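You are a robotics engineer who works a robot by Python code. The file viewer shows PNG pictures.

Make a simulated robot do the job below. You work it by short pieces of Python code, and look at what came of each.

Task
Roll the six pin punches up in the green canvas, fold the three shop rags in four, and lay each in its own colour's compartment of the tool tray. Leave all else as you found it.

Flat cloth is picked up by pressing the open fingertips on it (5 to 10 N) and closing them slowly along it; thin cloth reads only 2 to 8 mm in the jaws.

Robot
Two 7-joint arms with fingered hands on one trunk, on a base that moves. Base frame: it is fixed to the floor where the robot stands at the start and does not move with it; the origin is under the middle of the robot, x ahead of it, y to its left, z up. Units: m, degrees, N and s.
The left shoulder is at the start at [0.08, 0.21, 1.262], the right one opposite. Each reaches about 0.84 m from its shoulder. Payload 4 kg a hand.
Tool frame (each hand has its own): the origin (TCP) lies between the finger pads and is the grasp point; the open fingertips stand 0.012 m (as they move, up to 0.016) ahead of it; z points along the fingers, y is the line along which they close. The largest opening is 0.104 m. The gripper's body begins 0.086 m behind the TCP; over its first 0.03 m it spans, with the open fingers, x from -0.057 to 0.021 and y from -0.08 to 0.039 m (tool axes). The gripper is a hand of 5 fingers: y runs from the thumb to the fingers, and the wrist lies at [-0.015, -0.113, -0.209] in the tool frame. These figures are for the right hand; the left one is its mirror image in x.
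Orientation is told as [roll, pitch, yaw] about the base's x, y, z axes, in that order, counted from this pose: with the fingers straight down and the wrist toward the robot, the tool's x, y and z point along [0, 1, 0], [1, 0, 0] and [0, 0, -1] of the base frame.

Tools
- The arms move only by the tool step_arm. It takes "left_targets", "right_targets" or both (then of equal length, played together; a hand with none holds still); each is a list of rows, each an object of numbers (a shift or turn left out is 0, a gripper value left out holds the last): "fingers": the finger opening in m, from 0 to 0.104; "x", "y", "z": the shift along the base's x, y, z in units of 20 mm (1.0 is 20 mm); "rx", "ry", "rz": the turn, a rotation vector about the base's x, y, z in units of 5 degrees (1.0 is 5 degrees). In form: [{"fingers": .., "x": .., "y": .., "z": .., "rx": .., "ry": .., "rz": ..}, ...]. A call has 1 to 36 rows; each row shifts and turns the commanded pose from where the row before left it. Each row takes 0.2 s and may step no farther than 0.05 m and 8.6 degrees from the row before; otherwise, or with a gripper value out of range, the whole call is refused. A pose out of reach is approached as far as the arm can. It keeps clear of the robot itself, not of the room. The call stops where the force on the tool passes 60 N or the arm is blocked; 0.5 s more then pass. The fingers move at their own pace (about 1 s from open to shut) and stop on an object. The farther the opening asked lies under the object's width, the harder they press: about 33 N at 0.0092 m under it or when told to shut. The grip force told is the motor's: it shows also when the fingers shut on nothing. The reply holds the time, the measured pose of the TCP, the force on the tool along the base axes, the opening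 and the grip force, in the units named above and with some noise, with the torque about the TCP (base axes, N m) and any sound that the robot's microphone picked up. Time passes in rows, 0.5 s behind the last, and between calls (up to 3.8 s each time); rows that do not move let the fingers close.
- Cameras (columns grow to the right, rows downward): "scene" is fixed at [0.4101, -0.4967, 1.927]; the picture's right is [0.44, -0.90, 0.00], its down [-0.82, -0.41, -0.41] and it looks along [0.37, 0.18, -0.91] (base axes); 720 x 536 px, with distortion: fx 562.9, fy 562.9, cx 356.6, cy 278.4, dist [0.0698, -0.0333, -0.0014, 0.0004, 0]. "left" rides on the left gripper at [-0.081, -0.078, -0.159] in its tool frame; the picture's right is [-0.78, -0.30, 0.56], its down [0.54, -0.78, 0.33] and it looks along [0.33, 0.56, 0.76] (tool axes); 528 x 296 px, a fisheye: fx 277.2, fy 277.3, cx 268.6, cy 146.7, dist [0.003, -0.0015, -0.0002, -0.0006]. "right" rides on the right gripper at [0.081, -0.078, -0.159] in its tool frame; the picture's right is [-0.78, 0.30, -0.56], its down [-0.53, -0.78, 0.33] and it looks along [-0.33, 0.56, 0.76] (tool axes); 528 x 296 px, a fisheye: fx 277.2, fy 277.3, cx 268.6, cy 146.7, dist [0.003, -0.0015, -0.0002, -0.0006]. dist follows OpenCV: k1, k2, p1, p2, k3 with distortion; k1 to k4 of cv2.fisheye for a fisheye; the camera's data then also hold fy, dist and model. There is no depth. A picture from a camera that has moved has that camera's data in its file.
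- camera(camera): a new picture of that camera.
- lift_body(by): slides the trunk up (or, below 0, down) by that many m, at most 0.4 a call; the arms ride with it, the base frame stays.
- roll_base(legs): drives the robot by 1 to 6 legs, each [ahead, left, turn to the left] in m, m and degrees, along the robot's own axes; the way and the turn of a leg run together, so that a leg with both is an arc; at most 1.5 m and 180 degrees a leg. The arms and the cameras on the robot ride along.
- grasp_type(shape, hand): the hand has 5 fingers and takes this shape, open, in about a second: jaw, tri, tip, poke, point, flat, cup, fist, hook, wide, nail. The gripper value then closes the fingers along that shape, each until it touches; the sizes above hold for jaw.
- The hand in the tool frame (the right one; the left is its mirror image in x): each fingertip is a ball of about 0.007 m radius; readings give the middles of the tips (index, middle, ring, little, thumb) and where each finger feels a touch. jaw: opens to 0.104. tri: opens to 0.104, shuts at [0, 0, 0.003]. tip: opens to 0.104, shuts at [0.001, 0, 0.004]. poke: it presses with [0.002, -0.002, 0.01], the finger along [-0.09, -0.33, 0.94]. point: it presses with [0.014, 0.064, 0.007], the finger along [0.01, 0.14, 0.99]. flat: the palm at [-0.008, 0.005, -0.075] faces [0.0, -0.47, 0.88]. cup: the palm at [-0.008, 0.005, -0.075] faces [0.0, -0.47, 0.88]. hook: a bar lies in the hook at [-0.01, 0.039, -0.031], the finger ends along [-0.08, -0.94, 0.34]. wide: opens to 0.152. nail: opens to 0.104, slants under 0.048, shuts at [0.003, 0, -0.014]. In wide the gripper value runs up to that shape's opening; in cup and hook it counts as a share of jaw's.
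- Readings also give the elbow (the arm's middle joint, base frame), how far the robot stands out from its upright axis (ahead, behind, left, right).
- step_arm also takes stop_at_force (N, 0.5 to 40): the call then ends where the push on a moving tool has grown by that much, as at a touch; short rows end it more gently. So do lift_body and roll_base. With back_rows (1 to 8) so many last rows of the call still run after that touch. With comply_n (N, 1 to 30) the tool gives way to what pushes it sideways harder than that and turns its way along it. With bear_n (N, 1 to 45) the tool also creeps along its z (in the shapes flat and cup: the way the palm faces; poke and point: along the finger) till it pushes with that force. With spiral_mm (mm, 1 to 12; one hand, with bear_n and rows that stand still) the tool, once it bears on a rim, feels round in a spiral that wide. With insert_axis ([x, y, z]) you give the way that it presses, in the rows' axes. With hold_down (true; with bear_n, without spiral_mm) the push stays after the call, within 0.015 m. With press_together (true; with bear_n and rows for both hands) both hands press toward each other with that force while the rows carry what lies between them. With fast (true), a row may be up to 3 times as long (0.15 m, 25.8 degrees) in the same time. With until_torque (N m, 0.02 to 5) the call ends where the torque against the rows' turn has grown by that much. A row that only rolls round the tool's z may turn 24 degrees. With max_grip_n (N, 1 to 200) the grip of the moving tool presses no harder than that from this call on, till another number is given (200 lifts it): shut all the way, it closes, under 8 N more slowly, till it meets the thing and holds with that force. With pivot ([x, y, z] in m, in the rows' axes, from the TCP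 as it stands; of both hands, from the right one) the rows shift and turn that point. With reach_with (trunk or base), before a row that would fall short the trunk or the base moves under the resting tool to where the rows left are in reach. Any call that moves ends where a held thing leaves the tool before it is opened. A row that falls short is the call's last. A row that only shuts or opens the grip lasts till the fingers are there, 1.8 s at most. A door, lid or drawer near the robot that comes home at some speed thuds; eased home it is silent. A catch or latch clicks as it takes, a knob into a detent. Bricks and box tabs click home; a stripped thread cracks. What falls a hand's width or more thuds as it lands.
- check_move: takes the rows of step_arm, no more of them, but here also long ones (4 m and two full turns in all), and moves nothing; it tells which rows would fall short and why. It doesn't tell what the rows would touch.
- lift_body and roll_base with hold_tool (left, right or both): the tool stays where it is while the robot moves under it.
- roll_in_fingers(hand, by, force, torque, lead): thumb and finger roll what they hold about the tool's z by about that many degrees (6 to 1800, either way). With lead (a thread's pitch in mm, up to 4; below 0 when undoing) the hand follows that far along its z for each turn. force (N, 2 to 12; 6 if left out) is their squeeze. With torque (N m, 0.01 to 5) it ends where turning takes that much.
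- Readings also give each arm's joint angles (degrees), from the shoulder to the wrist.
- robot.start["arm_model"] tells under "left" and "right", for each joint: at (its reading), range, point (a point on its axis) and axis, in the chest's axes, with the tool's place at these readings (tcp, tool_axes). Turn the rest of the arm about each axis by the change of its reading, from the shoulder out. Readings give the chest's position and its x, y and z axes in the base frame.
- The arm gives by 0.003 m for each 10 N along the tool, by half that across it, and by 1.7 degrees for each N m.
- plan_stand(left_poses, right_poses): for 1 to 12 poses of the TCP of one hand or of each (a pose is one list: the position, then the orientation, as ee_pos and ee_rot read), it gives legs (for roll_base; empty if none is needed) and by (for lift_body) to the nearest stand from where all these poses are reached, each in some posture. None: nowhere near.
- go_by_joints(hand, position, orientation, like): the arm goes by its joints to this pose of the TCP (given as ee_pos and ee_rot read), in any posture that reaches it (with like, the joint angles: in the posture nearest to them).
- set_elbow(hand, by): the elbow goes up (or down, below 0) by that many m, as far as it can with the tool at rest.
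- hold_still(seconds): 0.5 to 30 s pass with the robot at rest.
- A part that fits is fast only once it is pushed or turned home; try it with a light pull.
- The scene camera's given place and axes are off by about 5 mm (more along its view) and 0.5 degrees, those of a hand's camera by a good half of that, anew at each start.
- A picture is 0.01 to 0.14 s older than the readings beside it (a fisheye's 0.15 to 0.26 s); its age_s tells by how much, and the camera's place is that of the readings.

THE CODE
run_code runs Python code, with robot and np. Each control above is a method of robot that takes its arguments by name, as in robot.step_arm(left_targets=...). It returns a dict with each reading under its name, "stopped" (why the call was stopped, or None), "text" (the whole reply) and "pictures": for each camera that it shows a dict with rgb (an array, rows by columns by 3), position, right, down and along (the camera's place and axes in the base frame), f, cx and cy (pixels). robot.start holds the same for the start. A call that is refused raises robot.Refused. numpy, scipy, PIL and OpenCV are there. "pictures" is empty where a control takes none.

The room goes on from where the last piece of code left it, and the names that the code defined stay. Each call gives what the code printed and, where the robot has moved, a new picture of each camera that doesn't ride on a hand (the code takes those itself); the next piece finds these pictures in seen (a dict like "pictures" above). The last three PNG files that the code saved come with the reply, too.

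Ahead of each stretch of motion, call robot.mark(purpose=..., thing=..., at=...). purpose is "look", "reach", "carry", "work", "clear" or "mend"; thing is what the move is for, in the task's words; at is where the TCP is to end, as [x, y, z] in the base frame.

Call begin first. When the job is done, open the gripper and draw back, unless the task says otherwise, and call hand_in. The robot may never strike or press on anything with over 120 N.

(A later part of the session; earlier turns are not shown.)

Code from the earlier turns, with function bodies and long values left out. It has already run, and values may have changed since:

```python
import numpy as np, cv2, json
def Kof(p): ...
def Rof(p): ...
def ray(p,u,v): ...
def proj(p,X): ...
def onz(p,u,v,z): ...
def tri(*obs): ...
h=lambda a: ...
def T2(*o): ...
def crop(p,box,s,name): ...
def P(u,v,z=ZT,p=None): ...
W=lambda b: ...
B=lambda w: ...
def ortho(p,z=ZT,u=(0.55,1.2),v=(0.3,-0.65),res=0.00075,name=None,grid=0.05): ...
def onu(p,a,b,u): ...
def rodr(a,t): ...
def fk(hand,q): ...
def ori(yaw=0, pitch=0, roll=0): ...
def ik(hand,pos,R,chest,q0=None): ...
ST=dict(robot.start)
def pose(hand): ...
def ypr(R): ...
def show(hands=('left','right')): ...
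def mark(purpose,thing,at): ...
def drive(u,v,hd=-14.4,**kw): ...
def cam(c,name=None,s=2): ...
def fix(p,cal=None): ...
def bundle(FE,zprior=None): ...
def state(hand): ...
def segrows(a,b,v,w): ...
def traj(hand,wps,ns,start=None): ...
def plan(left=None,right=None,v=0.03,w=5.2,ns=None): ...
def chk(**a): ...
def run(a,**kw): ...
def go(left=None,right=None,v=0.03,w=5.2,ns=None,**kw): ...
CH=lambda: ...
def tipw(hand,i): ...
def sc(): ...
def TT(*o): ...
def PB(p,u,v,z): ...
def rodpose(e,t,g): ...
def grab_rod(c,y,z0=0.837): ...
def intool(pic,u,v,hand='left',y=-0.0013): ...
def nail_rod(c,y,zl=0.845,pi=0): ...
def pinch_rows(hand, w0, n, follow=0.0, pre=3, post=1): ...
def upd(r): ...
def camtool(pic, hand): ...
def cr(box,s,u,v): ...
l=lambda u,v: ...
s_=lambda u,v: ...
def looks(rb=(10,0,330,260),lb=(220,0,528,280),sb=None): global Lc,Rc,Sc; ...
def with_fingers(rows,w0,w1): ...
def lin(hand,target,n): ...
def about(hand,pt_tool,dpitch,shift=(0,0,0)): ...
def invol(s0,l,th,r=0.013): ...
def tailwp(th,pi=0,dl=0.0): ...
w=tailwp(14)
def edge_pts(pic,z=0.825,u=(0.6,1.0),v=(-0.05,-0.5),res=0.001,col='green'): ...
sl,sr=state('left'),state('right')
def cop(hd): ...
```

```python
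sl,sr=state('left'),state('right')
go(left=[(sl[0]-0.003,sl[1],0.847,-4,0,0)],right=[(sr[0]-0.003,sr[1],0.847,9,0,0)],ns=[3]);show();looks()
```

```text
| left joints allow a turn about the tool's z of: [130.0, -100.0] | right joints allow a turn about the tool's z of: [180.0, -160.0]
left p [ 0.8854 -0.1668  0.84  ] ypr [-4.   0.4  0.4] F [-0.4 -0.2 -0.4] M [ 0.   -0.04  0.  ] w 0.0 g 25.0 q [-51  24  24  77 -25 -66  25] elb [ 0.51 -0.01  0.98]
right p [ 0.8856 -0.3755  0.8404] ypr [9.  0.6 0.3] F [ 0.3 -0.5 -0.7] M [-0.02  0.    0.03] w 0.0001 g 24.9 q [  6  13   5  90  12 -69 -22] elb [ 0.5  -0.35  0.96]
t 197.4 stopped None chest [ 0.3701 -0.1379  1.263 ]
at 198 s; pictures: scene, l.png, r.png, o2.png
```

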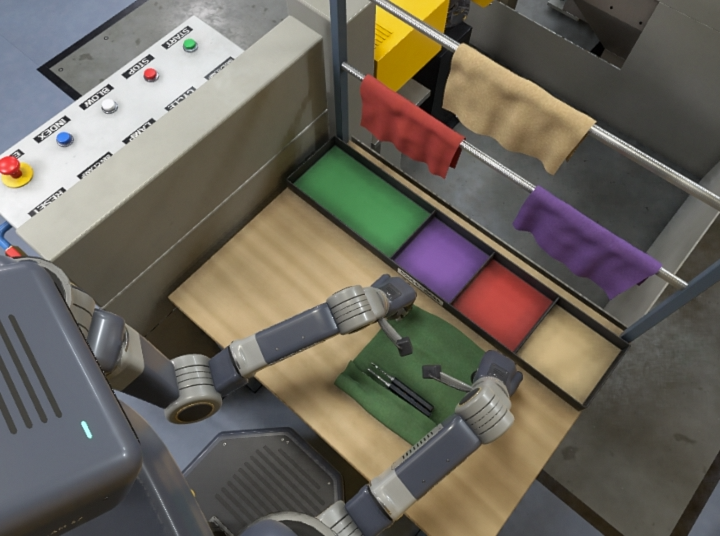

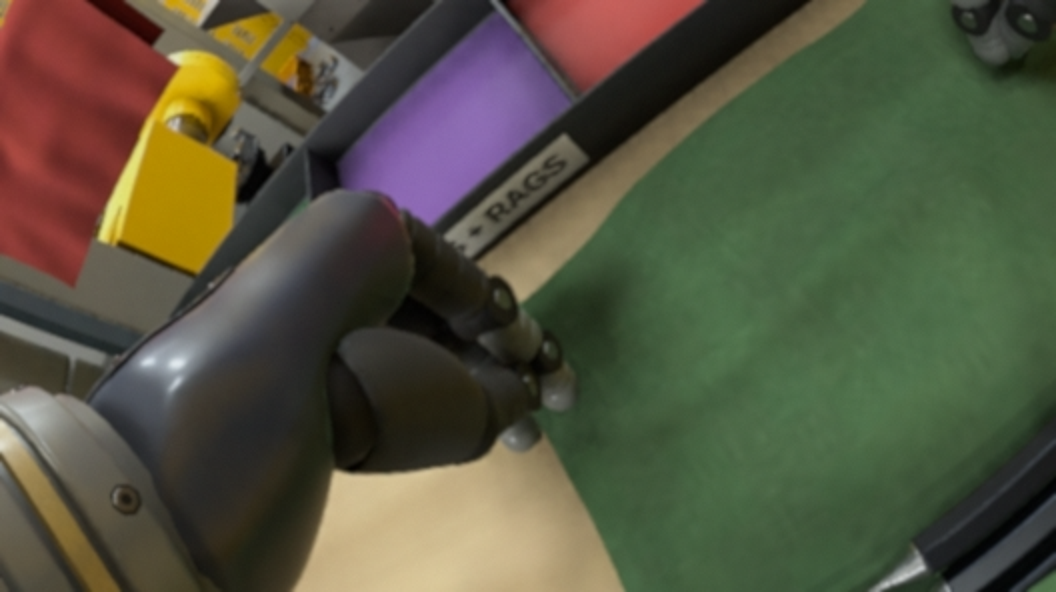

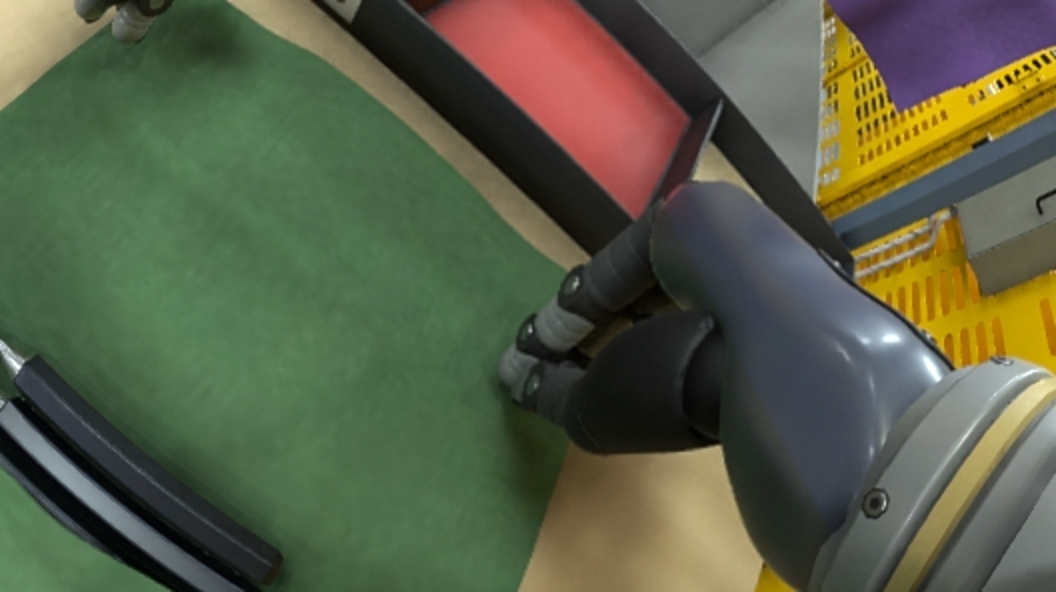

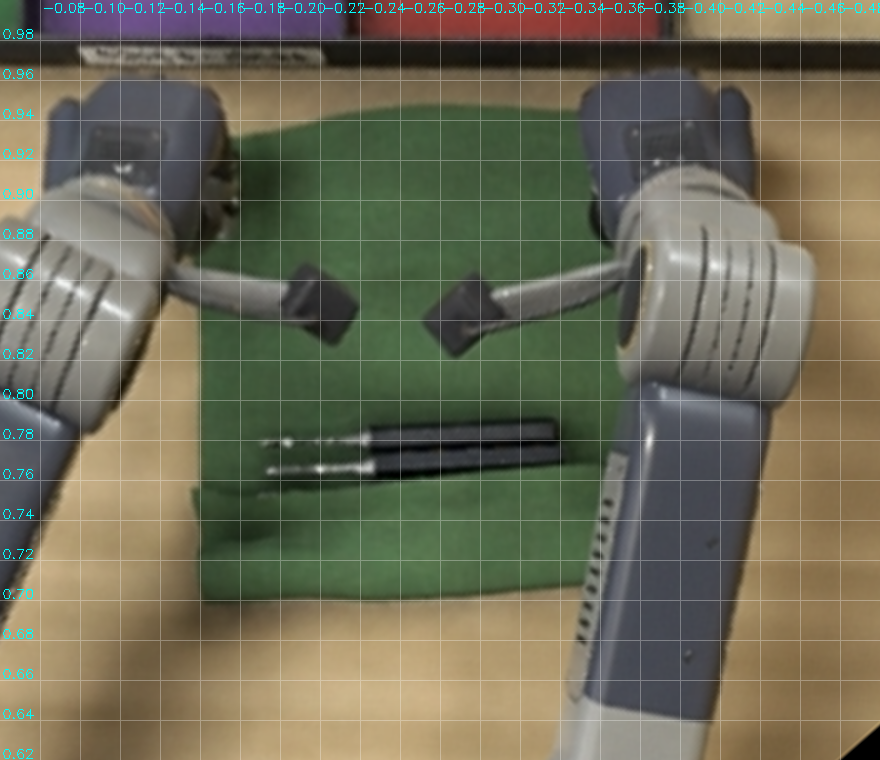

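```python
def balance(hands,bear=9,want=-0.003,tol=0.011,tries=3,pre=4):
    run({hd+'_targets':[dict(x=0.0) for _ in range(pre)] for hd in hands},bear_n=bear)
    for k in range(tries+1):
        cs={hd:cop(hd)[1] for hd in hands};print('cop',{a:round(b,4) for a,b in cs.items()},{hd:np.round(state(hd)[2:5],4) for hd in hands},{hd:ST.get(hd+'_touch') for hd in hands})
        if all(abs(c-want)<tol for c in cs.values()): return True
        if k==tries: return False
        a={}
        for hd in hands:
            e=cs[hd]-want; d=0 if abs(e)<tol*0.6 else float(np.clip(-e*38,-1.1,1.1))
            p,R=pose(hd);ax=W(R[:,0])*d/5
            a[hd+'_targets']=[dict(rx=float(ax[0]),ry=float(ax[1]),rz=float(ax[2])),dict(x=0.0)]
        run(a,bear_n=bear)
mark('mend','green canvas',[0.91,-0.372,0.834])
go(left=[(0.897,-0.171,0.848,-4,0.5,0,0.04),(0.912,-0.174,0.846,-4,0.5,0),(0.912,-0.174,0.837,-4,0.5,0)],right=[(0.896,-0.374,0.848,9,0.2,0,0.04),(0.910,-0.374,0.846,9,0.2,0),(0.910,-0.374,0.837,9,0.2,0)],ns=[3,2,3]);show()
ok=balance(['left','right']);show()
if ok:
    mark('work','green canvas',[0.895,-0.374,0.834])
    r=run(dict(left_targets=pinch_rows('left',0.04,8,-0.6,pre=0,post=3),right_targets=pinch_rows('right',0.04,8,-0.6,pre=0,post=3)),bear_n=9,max_grip_n=22)
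    show();print(ST['left_fingertips'],ST['right_fingertips'])
looks()
```

```text
| left joints allow a turn about the tool's z of: [110.0, -80.0] | right joints allow a turn about the tool's z of: [160.0, -120.0]
left p [ 0.9129 -0.1726  0.8364] ypr [-4.   0.6 -0.3] F [ 0.1 -0.4 -0.1] M [-0.03  0.04  0.  ] w 0.0401 g 0.1 q [-47  29  24  70 -25 -63  23] elb [ 0.53 -0.03  0.99]
right p [ 0.9109 -0.3737  0.8379] ypr [ 9.1 -0.2 -0.3] F [-0.2 -0.   0.1] M [0.03 0.02 0.02] w 0.0385 g 0.0 q [  6  17   4  85  11 -66 -21] elb [ 0.51 -0.35  0.97]
t 200.1 stopped None chest [ 0.3703 -0.1379  1.263 ]
  | left_mean force: [0.02, 0.35, 5.75] | right_mean force: [-0.7, -0.23, 5.61] | left joints allow a turn about the tool's z of: [110.0, -80.0] | right joints allow a turn about the tool's z of: [160.0, -120.0]
cop {'left': np.float64(-0.0261), 'right': np.float64(-0.0085)} {'left': array([ 0.8316, -4.    ,  0.3   ]), 'right': array([ 0.8314,  9.    , -0.2   ])} {'left': None, 'right': None}
  | left_touch: [[-0.011, 0.0278, 0.012], [0.0127, 0.0251, 0.0123], -, -, -] | left joints allow a turn about the tool's z of: [110.0, -80.0] | right joints allow a turn about the tool's z of: [160.0, -120.0]
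cop {'left': np.float64(0.0087), 'right': np.float64(0.0177)} {'left': array([ 0.8315, -4.1   ,  0.7   ]), 'right': array([ 0.8299,  9.    , -0.8   ])} {'left': [[-0.011, 0.0278, 0.012], [0.0127, 0.0251, 0.0123], None, None, None], 'right': None}
  | left_touch: [[-0.0101, 0.0274, 0.0117], [0.0127, 0.0266, 0.0121], -, -, -] | left joints allow a turn about the tool's z of: [110.0, -80.0] | right joints allow a turn about the tool's z of: [160.0, -120.0]
cop {'left': np.float64(0.0098), 'right': np.float64(-0.0065)} {'left': array([ 0.8317, -4.    ,  0.3   ]), 'right': array([ 0.8303,  9.    , -1.3   ])} {'left': [[-0.0101, 0.0274, 0.0117], [0.0127, 0.0266, 0.0121], None, None, None], 'right': None}
  | left_touch: [[-0.0105, 0.0302, 0.0117], [0.0119, 0.026, 0.011], -, -, -] | left joints allow a turn about the tool's z of: [110.0, -80.0] | right joints allow a turn about the tool's z of: [160.0, -120.0]
cop {'left': np.float64(-0.0122), 'right': np.float64(-0.0093)} {'left': array([ 0.8317, -4.    ,  0.5   ]), 'right': array([ 0.8303,  8.9   , -1.1   ])} {'left': [[-0.0105, 0.0302, 0.0117], [0.0119, 0.026, 0.011], None, None, None], 'right': None}
left p [ 0.9128 -0.1723  0.8317] ypr [-4.   0.5 -0.4] F [ 0.3  0.6 10.4] M [ 0.01  0.13 -0.02] w 0.0404 g 0.0 q [-47  29  24  69 -25 -62  24] elb [ 0.53 -0.03  0.99]
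right p [ 0.9137 -0.3719  0.8303] ypr [ 8.9 -1.1 -0.3] F [ 1.7 -0.4  8.6] M [-0.02  0.08 -0.03] w 0.0291 g 0.6 q [  6  16   4  84  12 -64 -21] elb [ 0.51 -0.35  0.97]
t 204.2 stopped None chest [ 0.3692 -0.1372  1.2632]
  | left_mean force: [2.8, 0.01, 10.7] | left_touch: [[-0.0059, 0.0089, 0.0111], -, -, -, [-0.0017, -0.002, 0.0071]] | right_mean force: [2.03, 0.12, 10.0] | left joints allow a turn about the tool's z of: [120.0, -80.0] | right joints allow a turn about the tool's z of: [170.0, -130.0]
left p [ 0.9049 -0.1727  0.8324] ypr [-3.9 -0.4 -0.3] F [ 1.9  0.9 12.9] M [ 0.01 -0.04  0.  ] w 0.0 g 0.0 q [-48  27  24  72 -25 -62  25] elb [ 0.52 -0.03  0.99]
right p [ 0.9005 -0.3752  0.8326] ypr [ 9.1 -1.6 -0.2] F [ 1.3  2.1 10.2] M [ 0.11 -0.14  0.01] w 0.0079 g 22.1 q [  6  14   4  86  13 -64 -22] elb [ 0.5  -0.35  0.97]
t 206.9 stopped None chest [ 0.3689 -0.1369  1.2633]
[[-0.0082, 0.0082, 0.0039], [0.0087, 0.0016, 0.0024], [0.0251, -0.0075, -0.0557], [0.0353, -0.0078, -0.0623], [-0.0012, -0.0025, 0.0032]] [[0.0046, 0.0133, 0.0034], [-0.0107, 0.0084, 0.0023], [-0.0275, 0.0072, -0.0003], [-0.0428, 0.0091, -0.0123], [0.0018, 0.0011, -0.0016]]
at 207 s; pictures: scene, l.png, r.png, o2.png
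```

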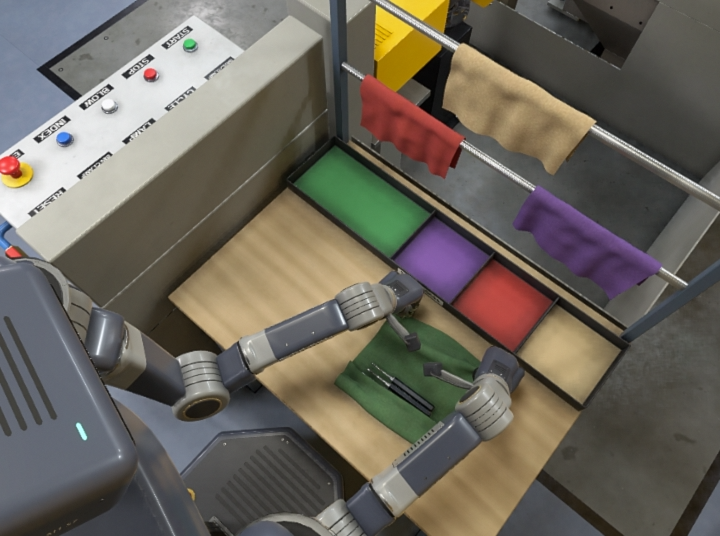

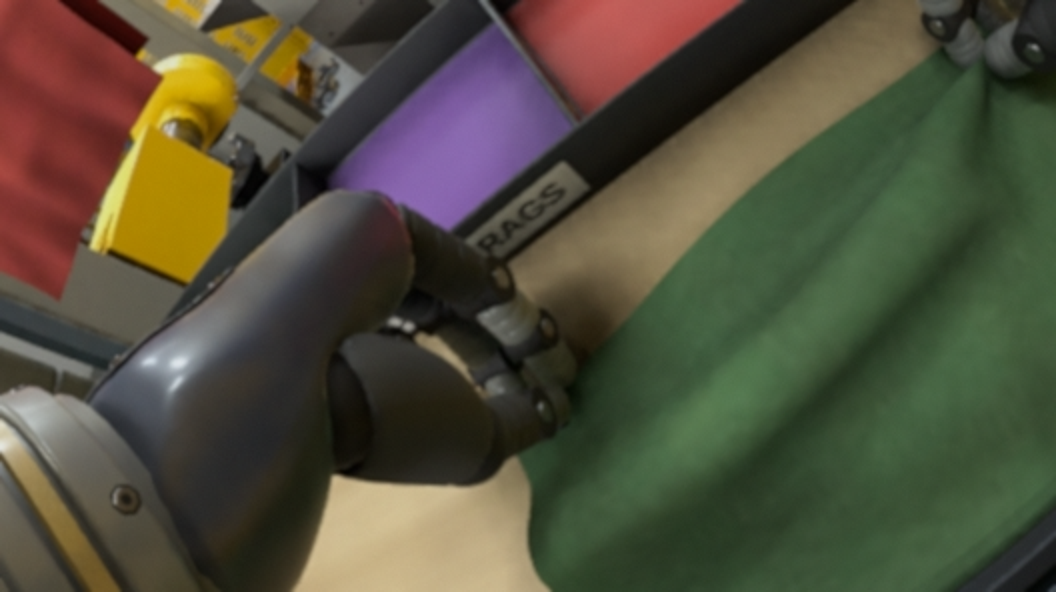

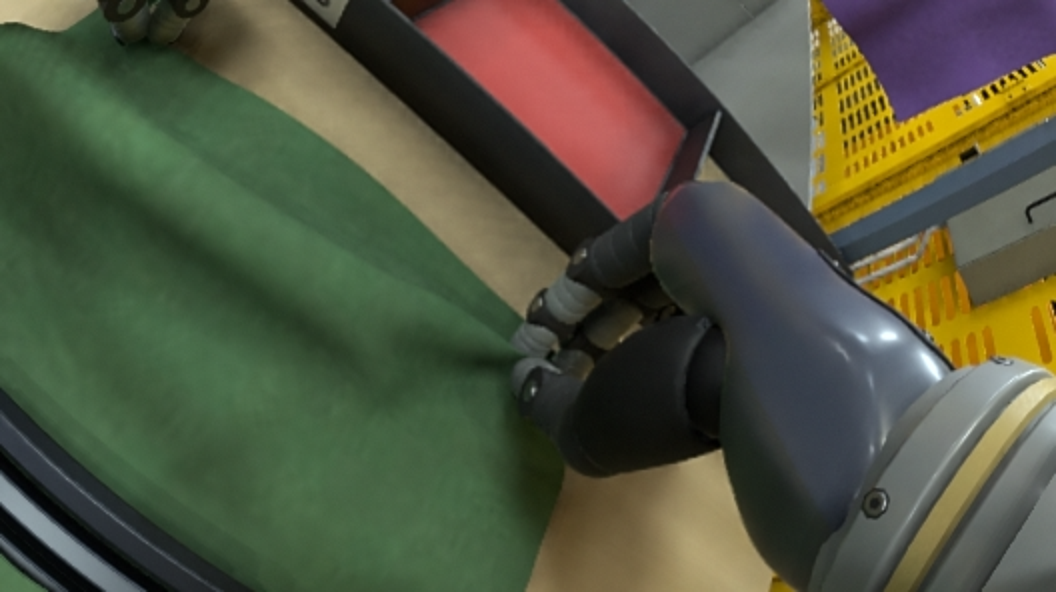

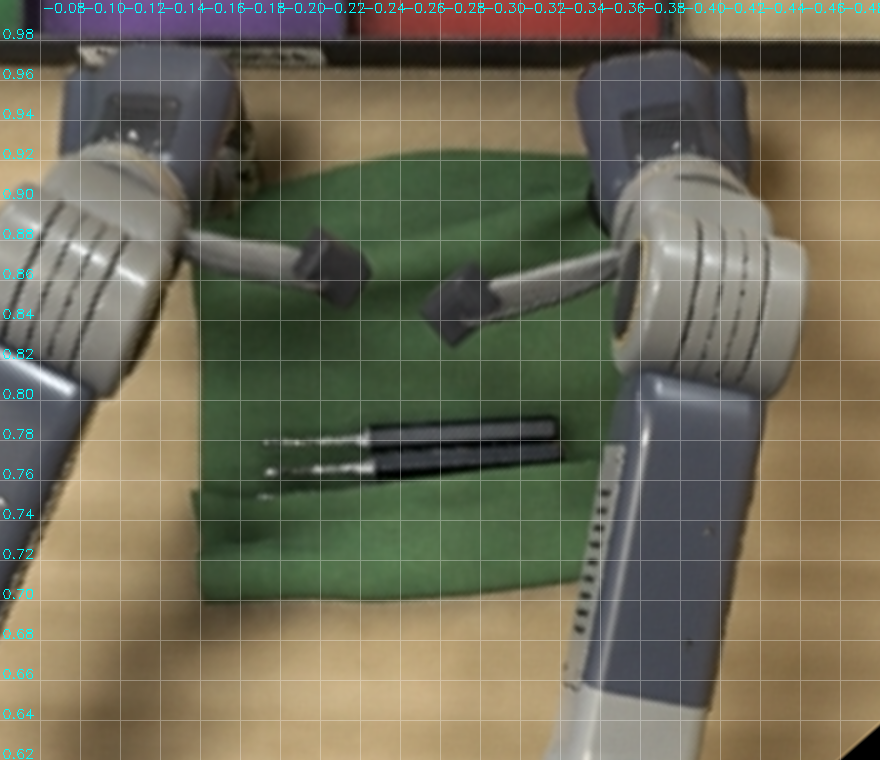

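```python
mark('mend','green canvas',[0.89,-0.176,0.834])
go(left=[(0.90,-0.174,0.846,-4,-1,0,0.04),(0.893,-0.176,0.845,-4,-1,0)],ns=[2,2]);show();looks()
ortho(fix(Lc),z=0.825,u=(0.8,0.98),v=(-0.12,-0.42),res=0.0004,name='o2.png',grid=0.02);
```

```text
| left joints allow a turn about the tool's z of: [130.0, -90.0]
left p [ 0.8889 -0.1741  0.8367] ypr [-3.8  0.2  0.2] F [ 0.2 -1.  -0.3] M [-0.    0.02  0.03] w 0.04 g 0.1 q [-50  26  23  75 -26 -65  26] elb [ 0.52 -0.02  0.99]
right p [ 0.9007 -0.3755  0.8329] ypr [ 9.  -1.7 -0.2] F [ 0.5  0.9 10. ] M [ 0.12 -0.12  0.02] w 0.006 g 21.3 q [  6  14   4  86  13 -64 -22] elb [ 0.5  -0.35  0.97]
t 208.5 stopped None chest [ 0.3697 -0.137   1.2632]
at 209 s; pictures: scene, l.png, r.png, o2.png
```

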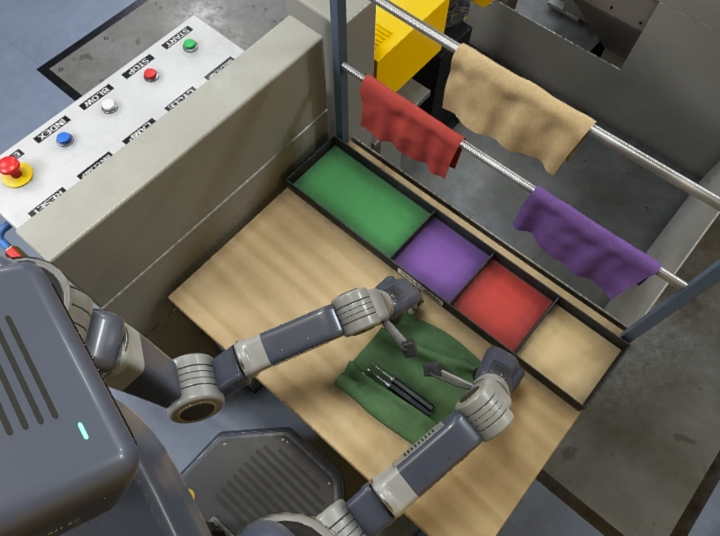

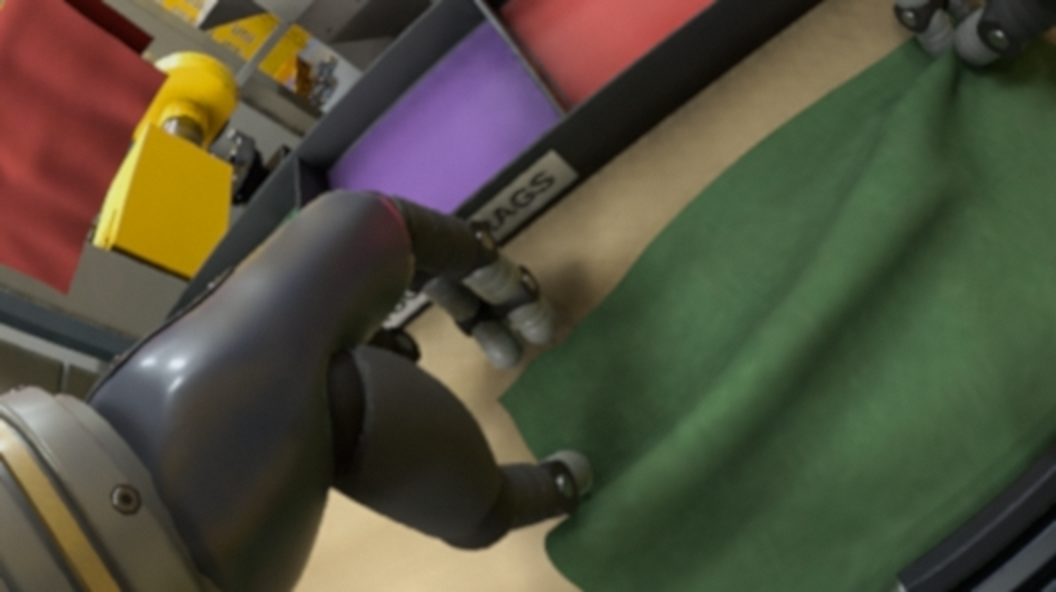

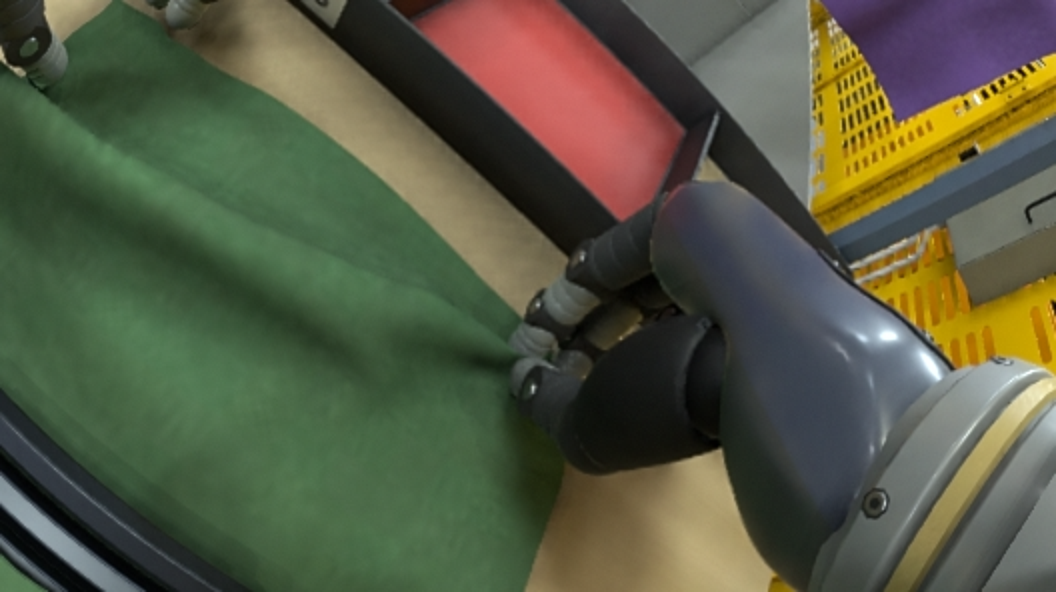

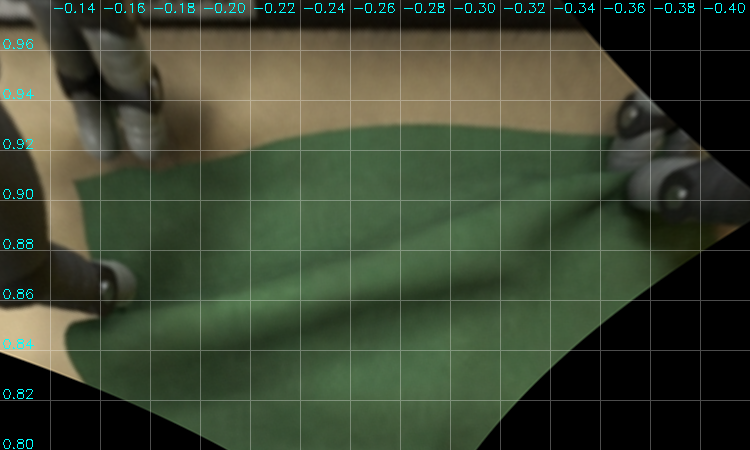

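```python
go(left=[(0.881,-0.177,0.85,-4,-1,0,0.036),(0.879,-0.177,0.837,-4,-1,0)],ns=[3,3]);show(['left'])
ok=balance(['left'],bear=7,tol=0.013);show(['left'])
mark('work','green canvas',[0.873,-0.177,0.834])
r=run(dict(left_targets=pinch_rows('left',0.036,8,-0.3,pre=0,post=3)),bear_n=7,max_grip_n=22)
show();print(ST['left_fingertips'],ST['right_fingertips'])
looks()
```

```text
| left joints allow a turn about the tool's z of: [140.0, -100.0]
left p [ 0.8782 -0.1775  0.838 ] ypr [-4.4 -1.2 -0.3] F [-0.2  0.4  0.2] M [0.01 0.02 0.  ] w 0.0371 g 0.1 q [-52  23  23  78 -26 -64  28] elb [ 0.51 -0.01  0.98]
t 210.2 stopped None chest [ 0.3696 -0.137   1.2632]
  | left_mean force: [-0.19, -0.22, 3.38] | right_mean force: [1.01, 0.71, 10.87] | left joints allow a turn about the tool's z of: [130.0, -100.0]
cop {'left': np.float64(-0.0301)} {'left': array([ 0.8341, -4.4   , -1.3   ])} {'left': None}
  | left joints allow a turn about the tool's z of: [130.0, -90.0]
cop {'left': np.float64(-0.0111)} {'left': array([ 0.8337, -4.4   , -0.2   ])} {'left': None}
left p [ 0.8802 -0.18    0.8337] ypr [-4.4 -0.2 -0.2] F [-0.5  0.6  5.7] M [0.04 0.06 0.04] w 0.0365 g 0.0 q [-51  24  23  76 -25 -64  28] elb [ 0.51 -0.01  0.98]
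t 211.9 stopped None chest [ 0.369  -0.1368  1.2632]
  | left_mean force: [1.33, -0.52, 7.79] | right_mean force: [0.85, 0.75, 10.63] | left joints allow a turn about the tool's z of: [130.0, -100.0]
left p [ 0.8739 -0.177   0.8321] ypr [-4.3 -0.8 -0.3] F [2.  0.8 8. ] M [-0.05 -0.05  0.01] w 0.0066 g 21.9 q [-52  22  22  77 -25 -64  28] elb [ 0.5  -0.01  0.98]
right p [ 0.9006 -0.3753  0.8329] ypr [ 9.  -1.6 -0.3] F [ 0.6  1.5 10.3] M [ 0.07 -0.14  0.03] w 0.0056 g 22.3 q [  6  14   4  86  13 -64 -22] elb [ 0.5  -0.35  0.97]
t 215.9 stopped None chest [ 0.369  -0.1367  1.2633]
[[-0.0088, 0.0098, 0.0029], [0.0092, 0.0082, 0.0012], [0.025, -0.0051, -0.0665], [0.0368, -0.0052, -0.0708], [-0.0018, -0.0018, 0.0004]] [[0.0062, 0.013, 0.0037], [-0.0124, 0.0065, 0.0023], [-0.0277, 0.0066, 0.0001], [-0.0435, 0.0068, -0.0121], [0.0014, 0.0008, -0.0011]]
at 216 s; pictures: scene, l.png, r.png, o2.png
```

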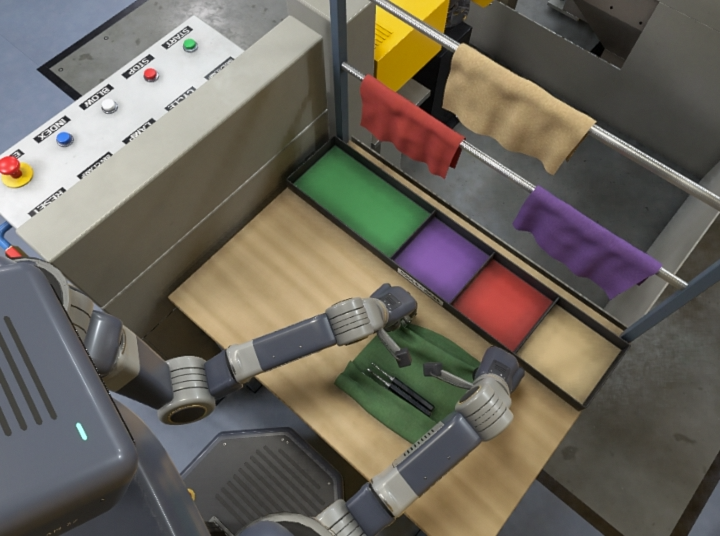

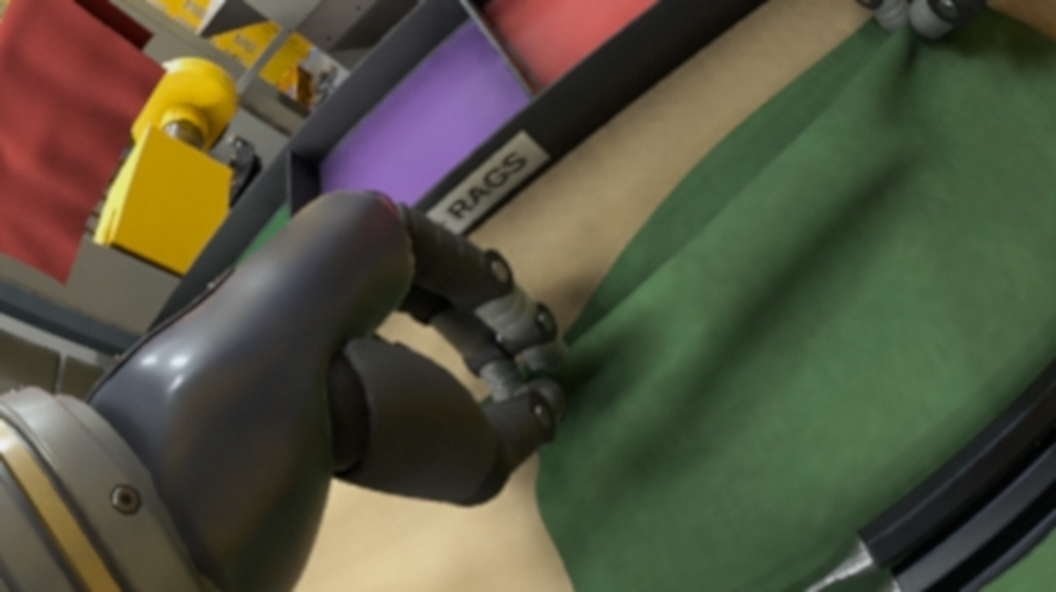

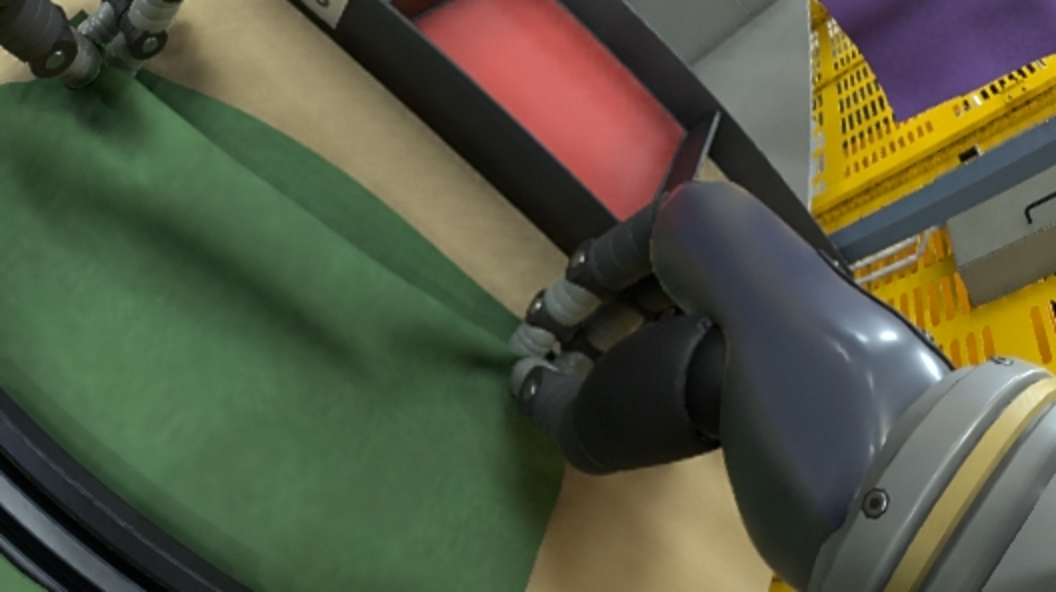

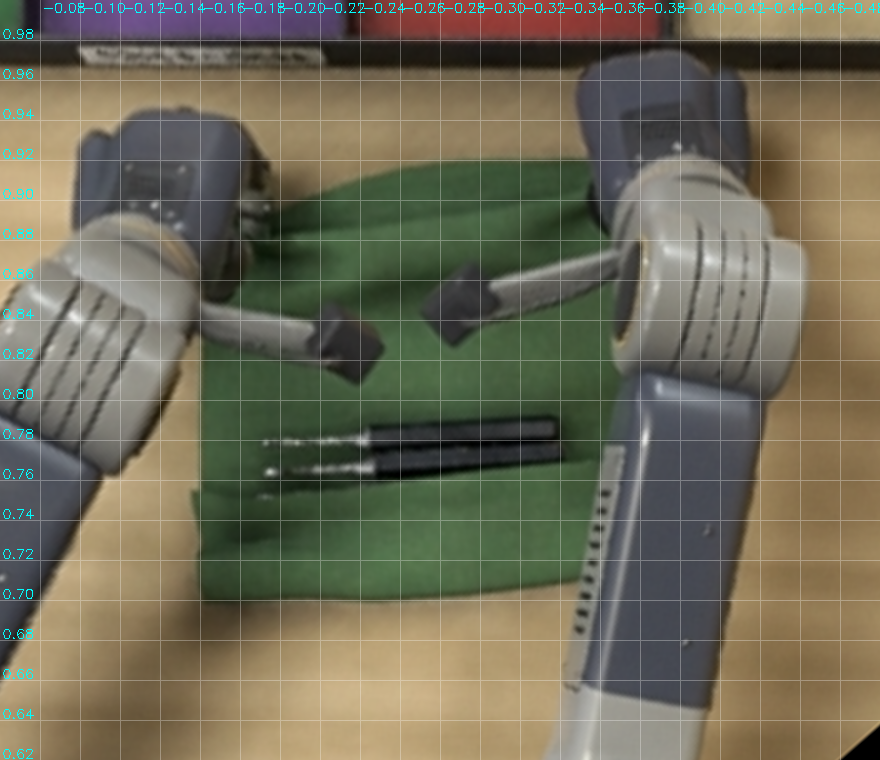

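```python
def tailwp(th,pi=0,dl=0.0,dz=0.0):
    ul,zl=invol(0.746,0.139+dl,th);ur,zr=invol(0.7565,0.140+dl,th)
    return (ul+0.005,-0.176+(ul-0.88)*0.055,zl+dz,-4,pi,0),(ur+0.005,-0.375+(ur-0.89)*0.055,zr+dz,10,pi,0)
ws=[tailwp(t,p,0,0.006) for t,p in ((15,-2),(42,-6),(70,-10))];print(np.array(ws))
mark('work','green canvas',ws[-1][1][:3])
go(left=[w[0] for w in ws],right=[w[1] for w in ws],ns=[4,5,6]);show();looks()
```

```text
[[[  0.8853  -0.176    0.875   -4.      -2.       0.    ]
  [  0.8968  -0.3749   0.8753  10.      -2.       0.    ]]

 [[  0.8559  -0.1776   0.9295  -4.      -6.       0.    ]
  [  0.8672  -0.3765   0.9301  10.      -6.       0.    ]]

 [[  0.8053  -0.1804   0.9637  -4.     -10.       0.    ]
  [  0.8162  -0.3793   0.9647  10.     -10.       0.    ]]]
  | left joints allow a turn about the tool's z of: [240.0, -160.0] | right joints allow a turn about the tool's z of: [140.0, -210.0]
left p [ 0.8044 -0.18    0.9585] ypr [-4.1 -9.7  0.3] F [-0.2 -2.1 -2. ] M [ 0.   -0.02  0.  ] w 0.0025 g 22.0 q [-60  17  16 106 -33 -83  32] elb [0.48 0.01 0.97]
right p [ 0.8148 -0.3801  0.9572] ypr [10.2 -8.9 -0. ] F [ 0.2  2.5 -0.4] M [-0.01  0.01  0.02] w 0.0049 g 21.6 q [ 10   4   8 120  20 -82 -24] elb [ 0.45 -0.34  0.96]
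t 219.4 stopped None chest [ 0.3703 -0.1377  1.2638]
at 220 s; pictures: scene, l.png, r.png, o2.png
```

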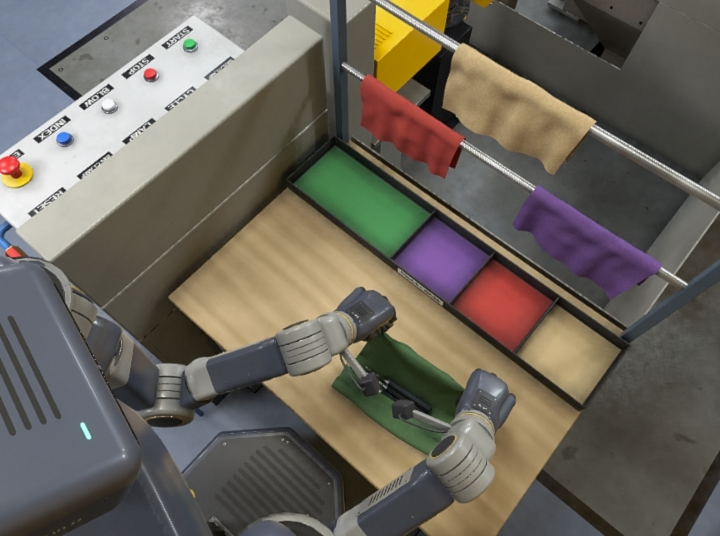

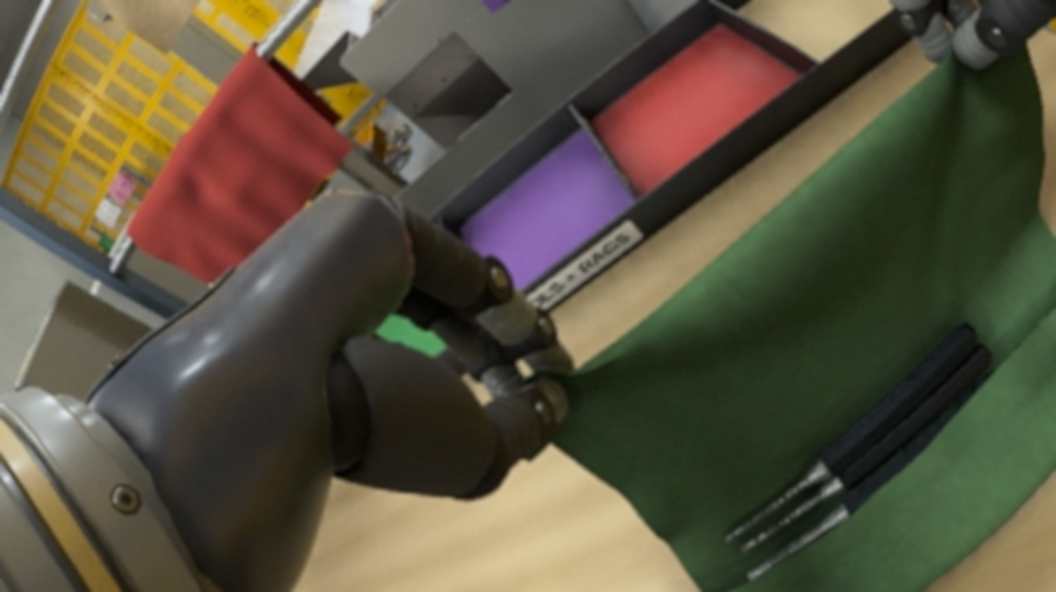

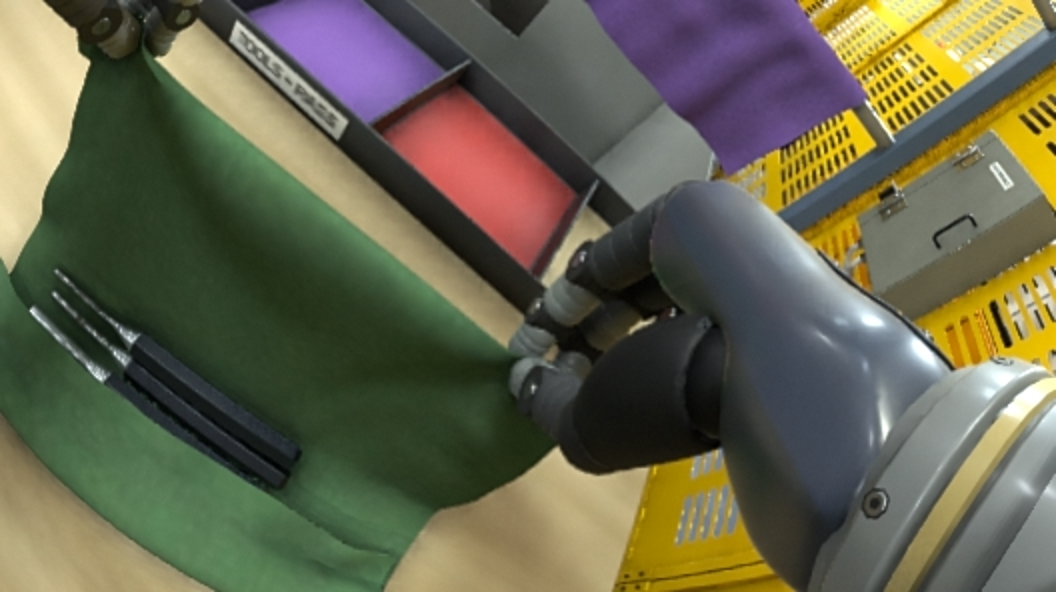

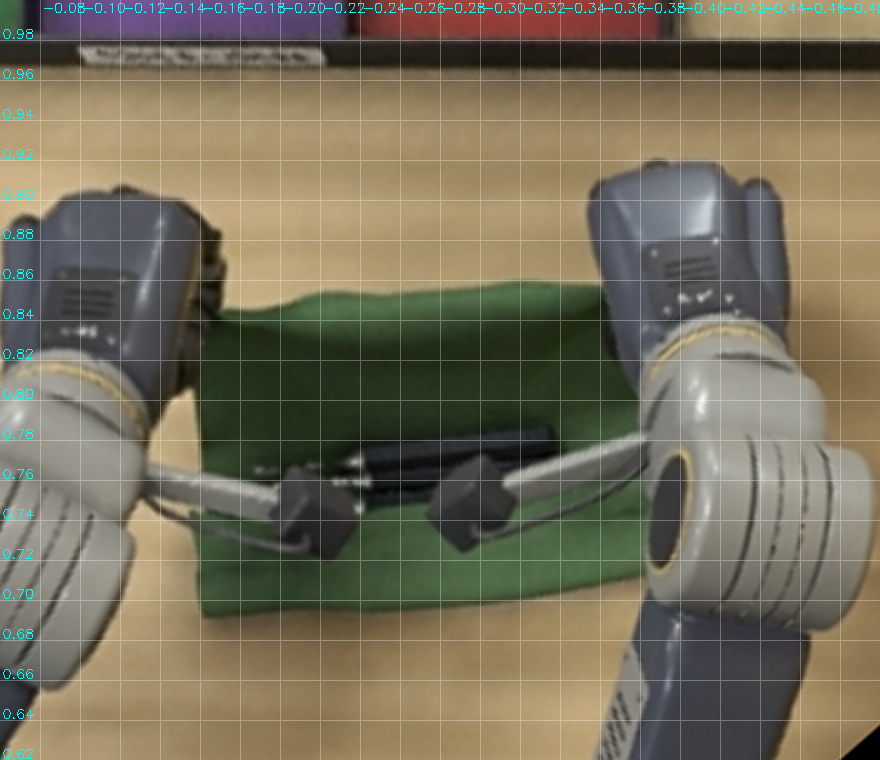

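```python
for n,(a,b) in dict(s1=((823,468),(137,340)),s2=((839,485),(128,363)),s3=((846,510),(107,377)),e1=((968,330),(296,449)),e2=((984,355),(283,480)),t1=((727,541),(55,269)),t2=((742,550),(52,293)),t3=((749,578),(31,308))).items(): print(n,TT((Lc,*a),(Rc,*b)))
crop(Rc,(0,100,240,296),5,'c1.png');crop(Lc,(320,120,528,296),5,'c2.png')
```

```text
s1 (array([ 0.7698, -0.2406,  0.8395]), [0.0005, 0.0005])
s2 (array([ 0.7606, -0.2428,  0.8301]), [0.0005, 0.0005])
s3 (array([ 0.748, -0.24 ,  0.83 ]), [0.0007, 0.0007])
e1 (array([ 0.7806, -0.3336,  0.8456]), [0.0001, 0.0001])
e2 (array([ 0.7708, -0.3387,  0.8238]), [0.0007, 0.0007])
t1 (array([ 0.7614, -0.1861,  0.8463]), [0.0006, 0.0006])
t2 (array([ 0.7567, -0.1869,  0.8298]), [0.0013, 0.0013])
t3 (array([ 0.743 , -0.1835,  0.8265]), [0.001, 0.001])
at 220 s; pictures: c1.png, c2.png
```

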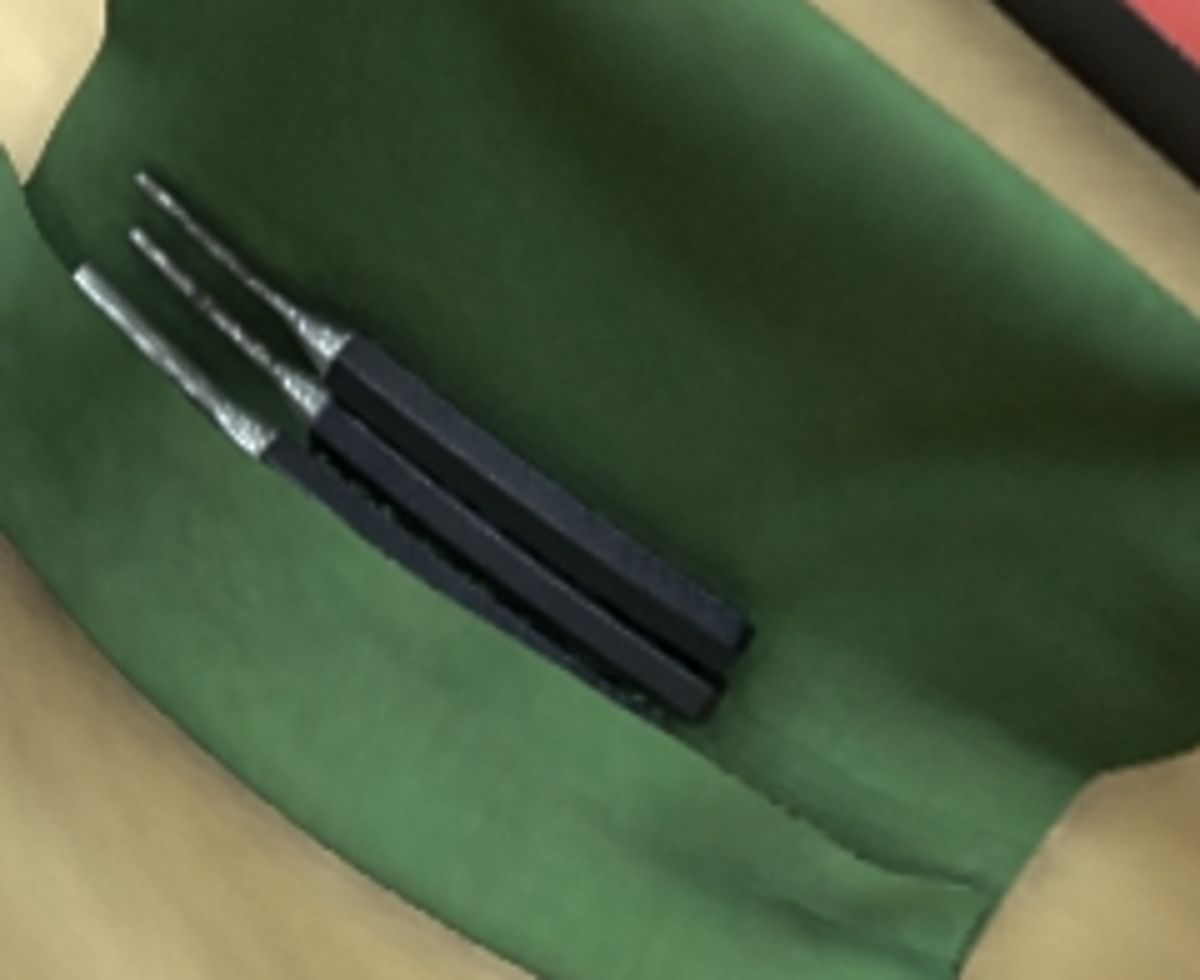

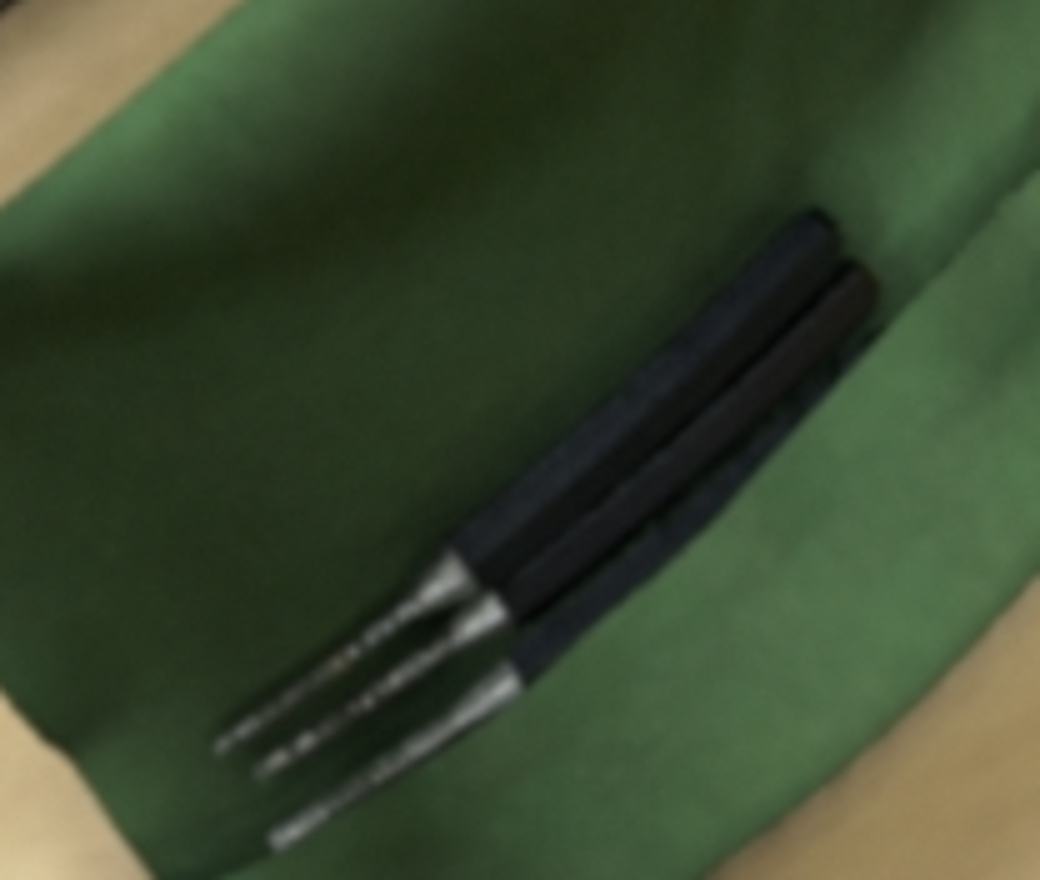

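```python
w=tailwp(63,-10,0.014);print(w)
go(left=[w[0]],right=[w[1]],ns=[5]);show();looks()
crop(Rc,(0,100,240,296),5,'r.png');crop(Lc,(320,120,528,296),5,'l.png')
```

```text
((np.float64(0.8255541791291445), np.float64(-0.17926952014789704), np.float64(0.9641858547485633), -4, -10, 0), (np.float64(0.836508169628884), np.float64(-0.3782170506704114), np.float64(0.9650768612727516), 10, -10, 0))
  | left joints allow a turn about the tool's z of: [240.0, -160.0] | right joints allow a turn about the tool's z of: [140.0, -210.0]
left p [ 0.8268 -0.1805  0.9642] ypr [-4.1 -9.8  0. ] F [-0.2  0.6 -2.4] M [ 0.02 -0.01  0.02] w 0.0025 g 22.7 q [-58  20  17 103 -32 -82  29] elb [ 0.49 -0.    0.97]
right p [ 0.8347 -0.3784  0.9642] ypr [ 10.2 -10.   -0.2] F [-0.9  0.6 -0.3] M [-0.03 -0.02  0.  ] w 0.0048 g 22.5 q [ 10   8   7 117  19 -82 -23] elb [ 0.47 -0.35  0.96]
t 221.2 stopped None chest [ 0.3703 -0.1376  1.2638]
at 222 s; pictures: scene, o2.png, r.png, l.png
```

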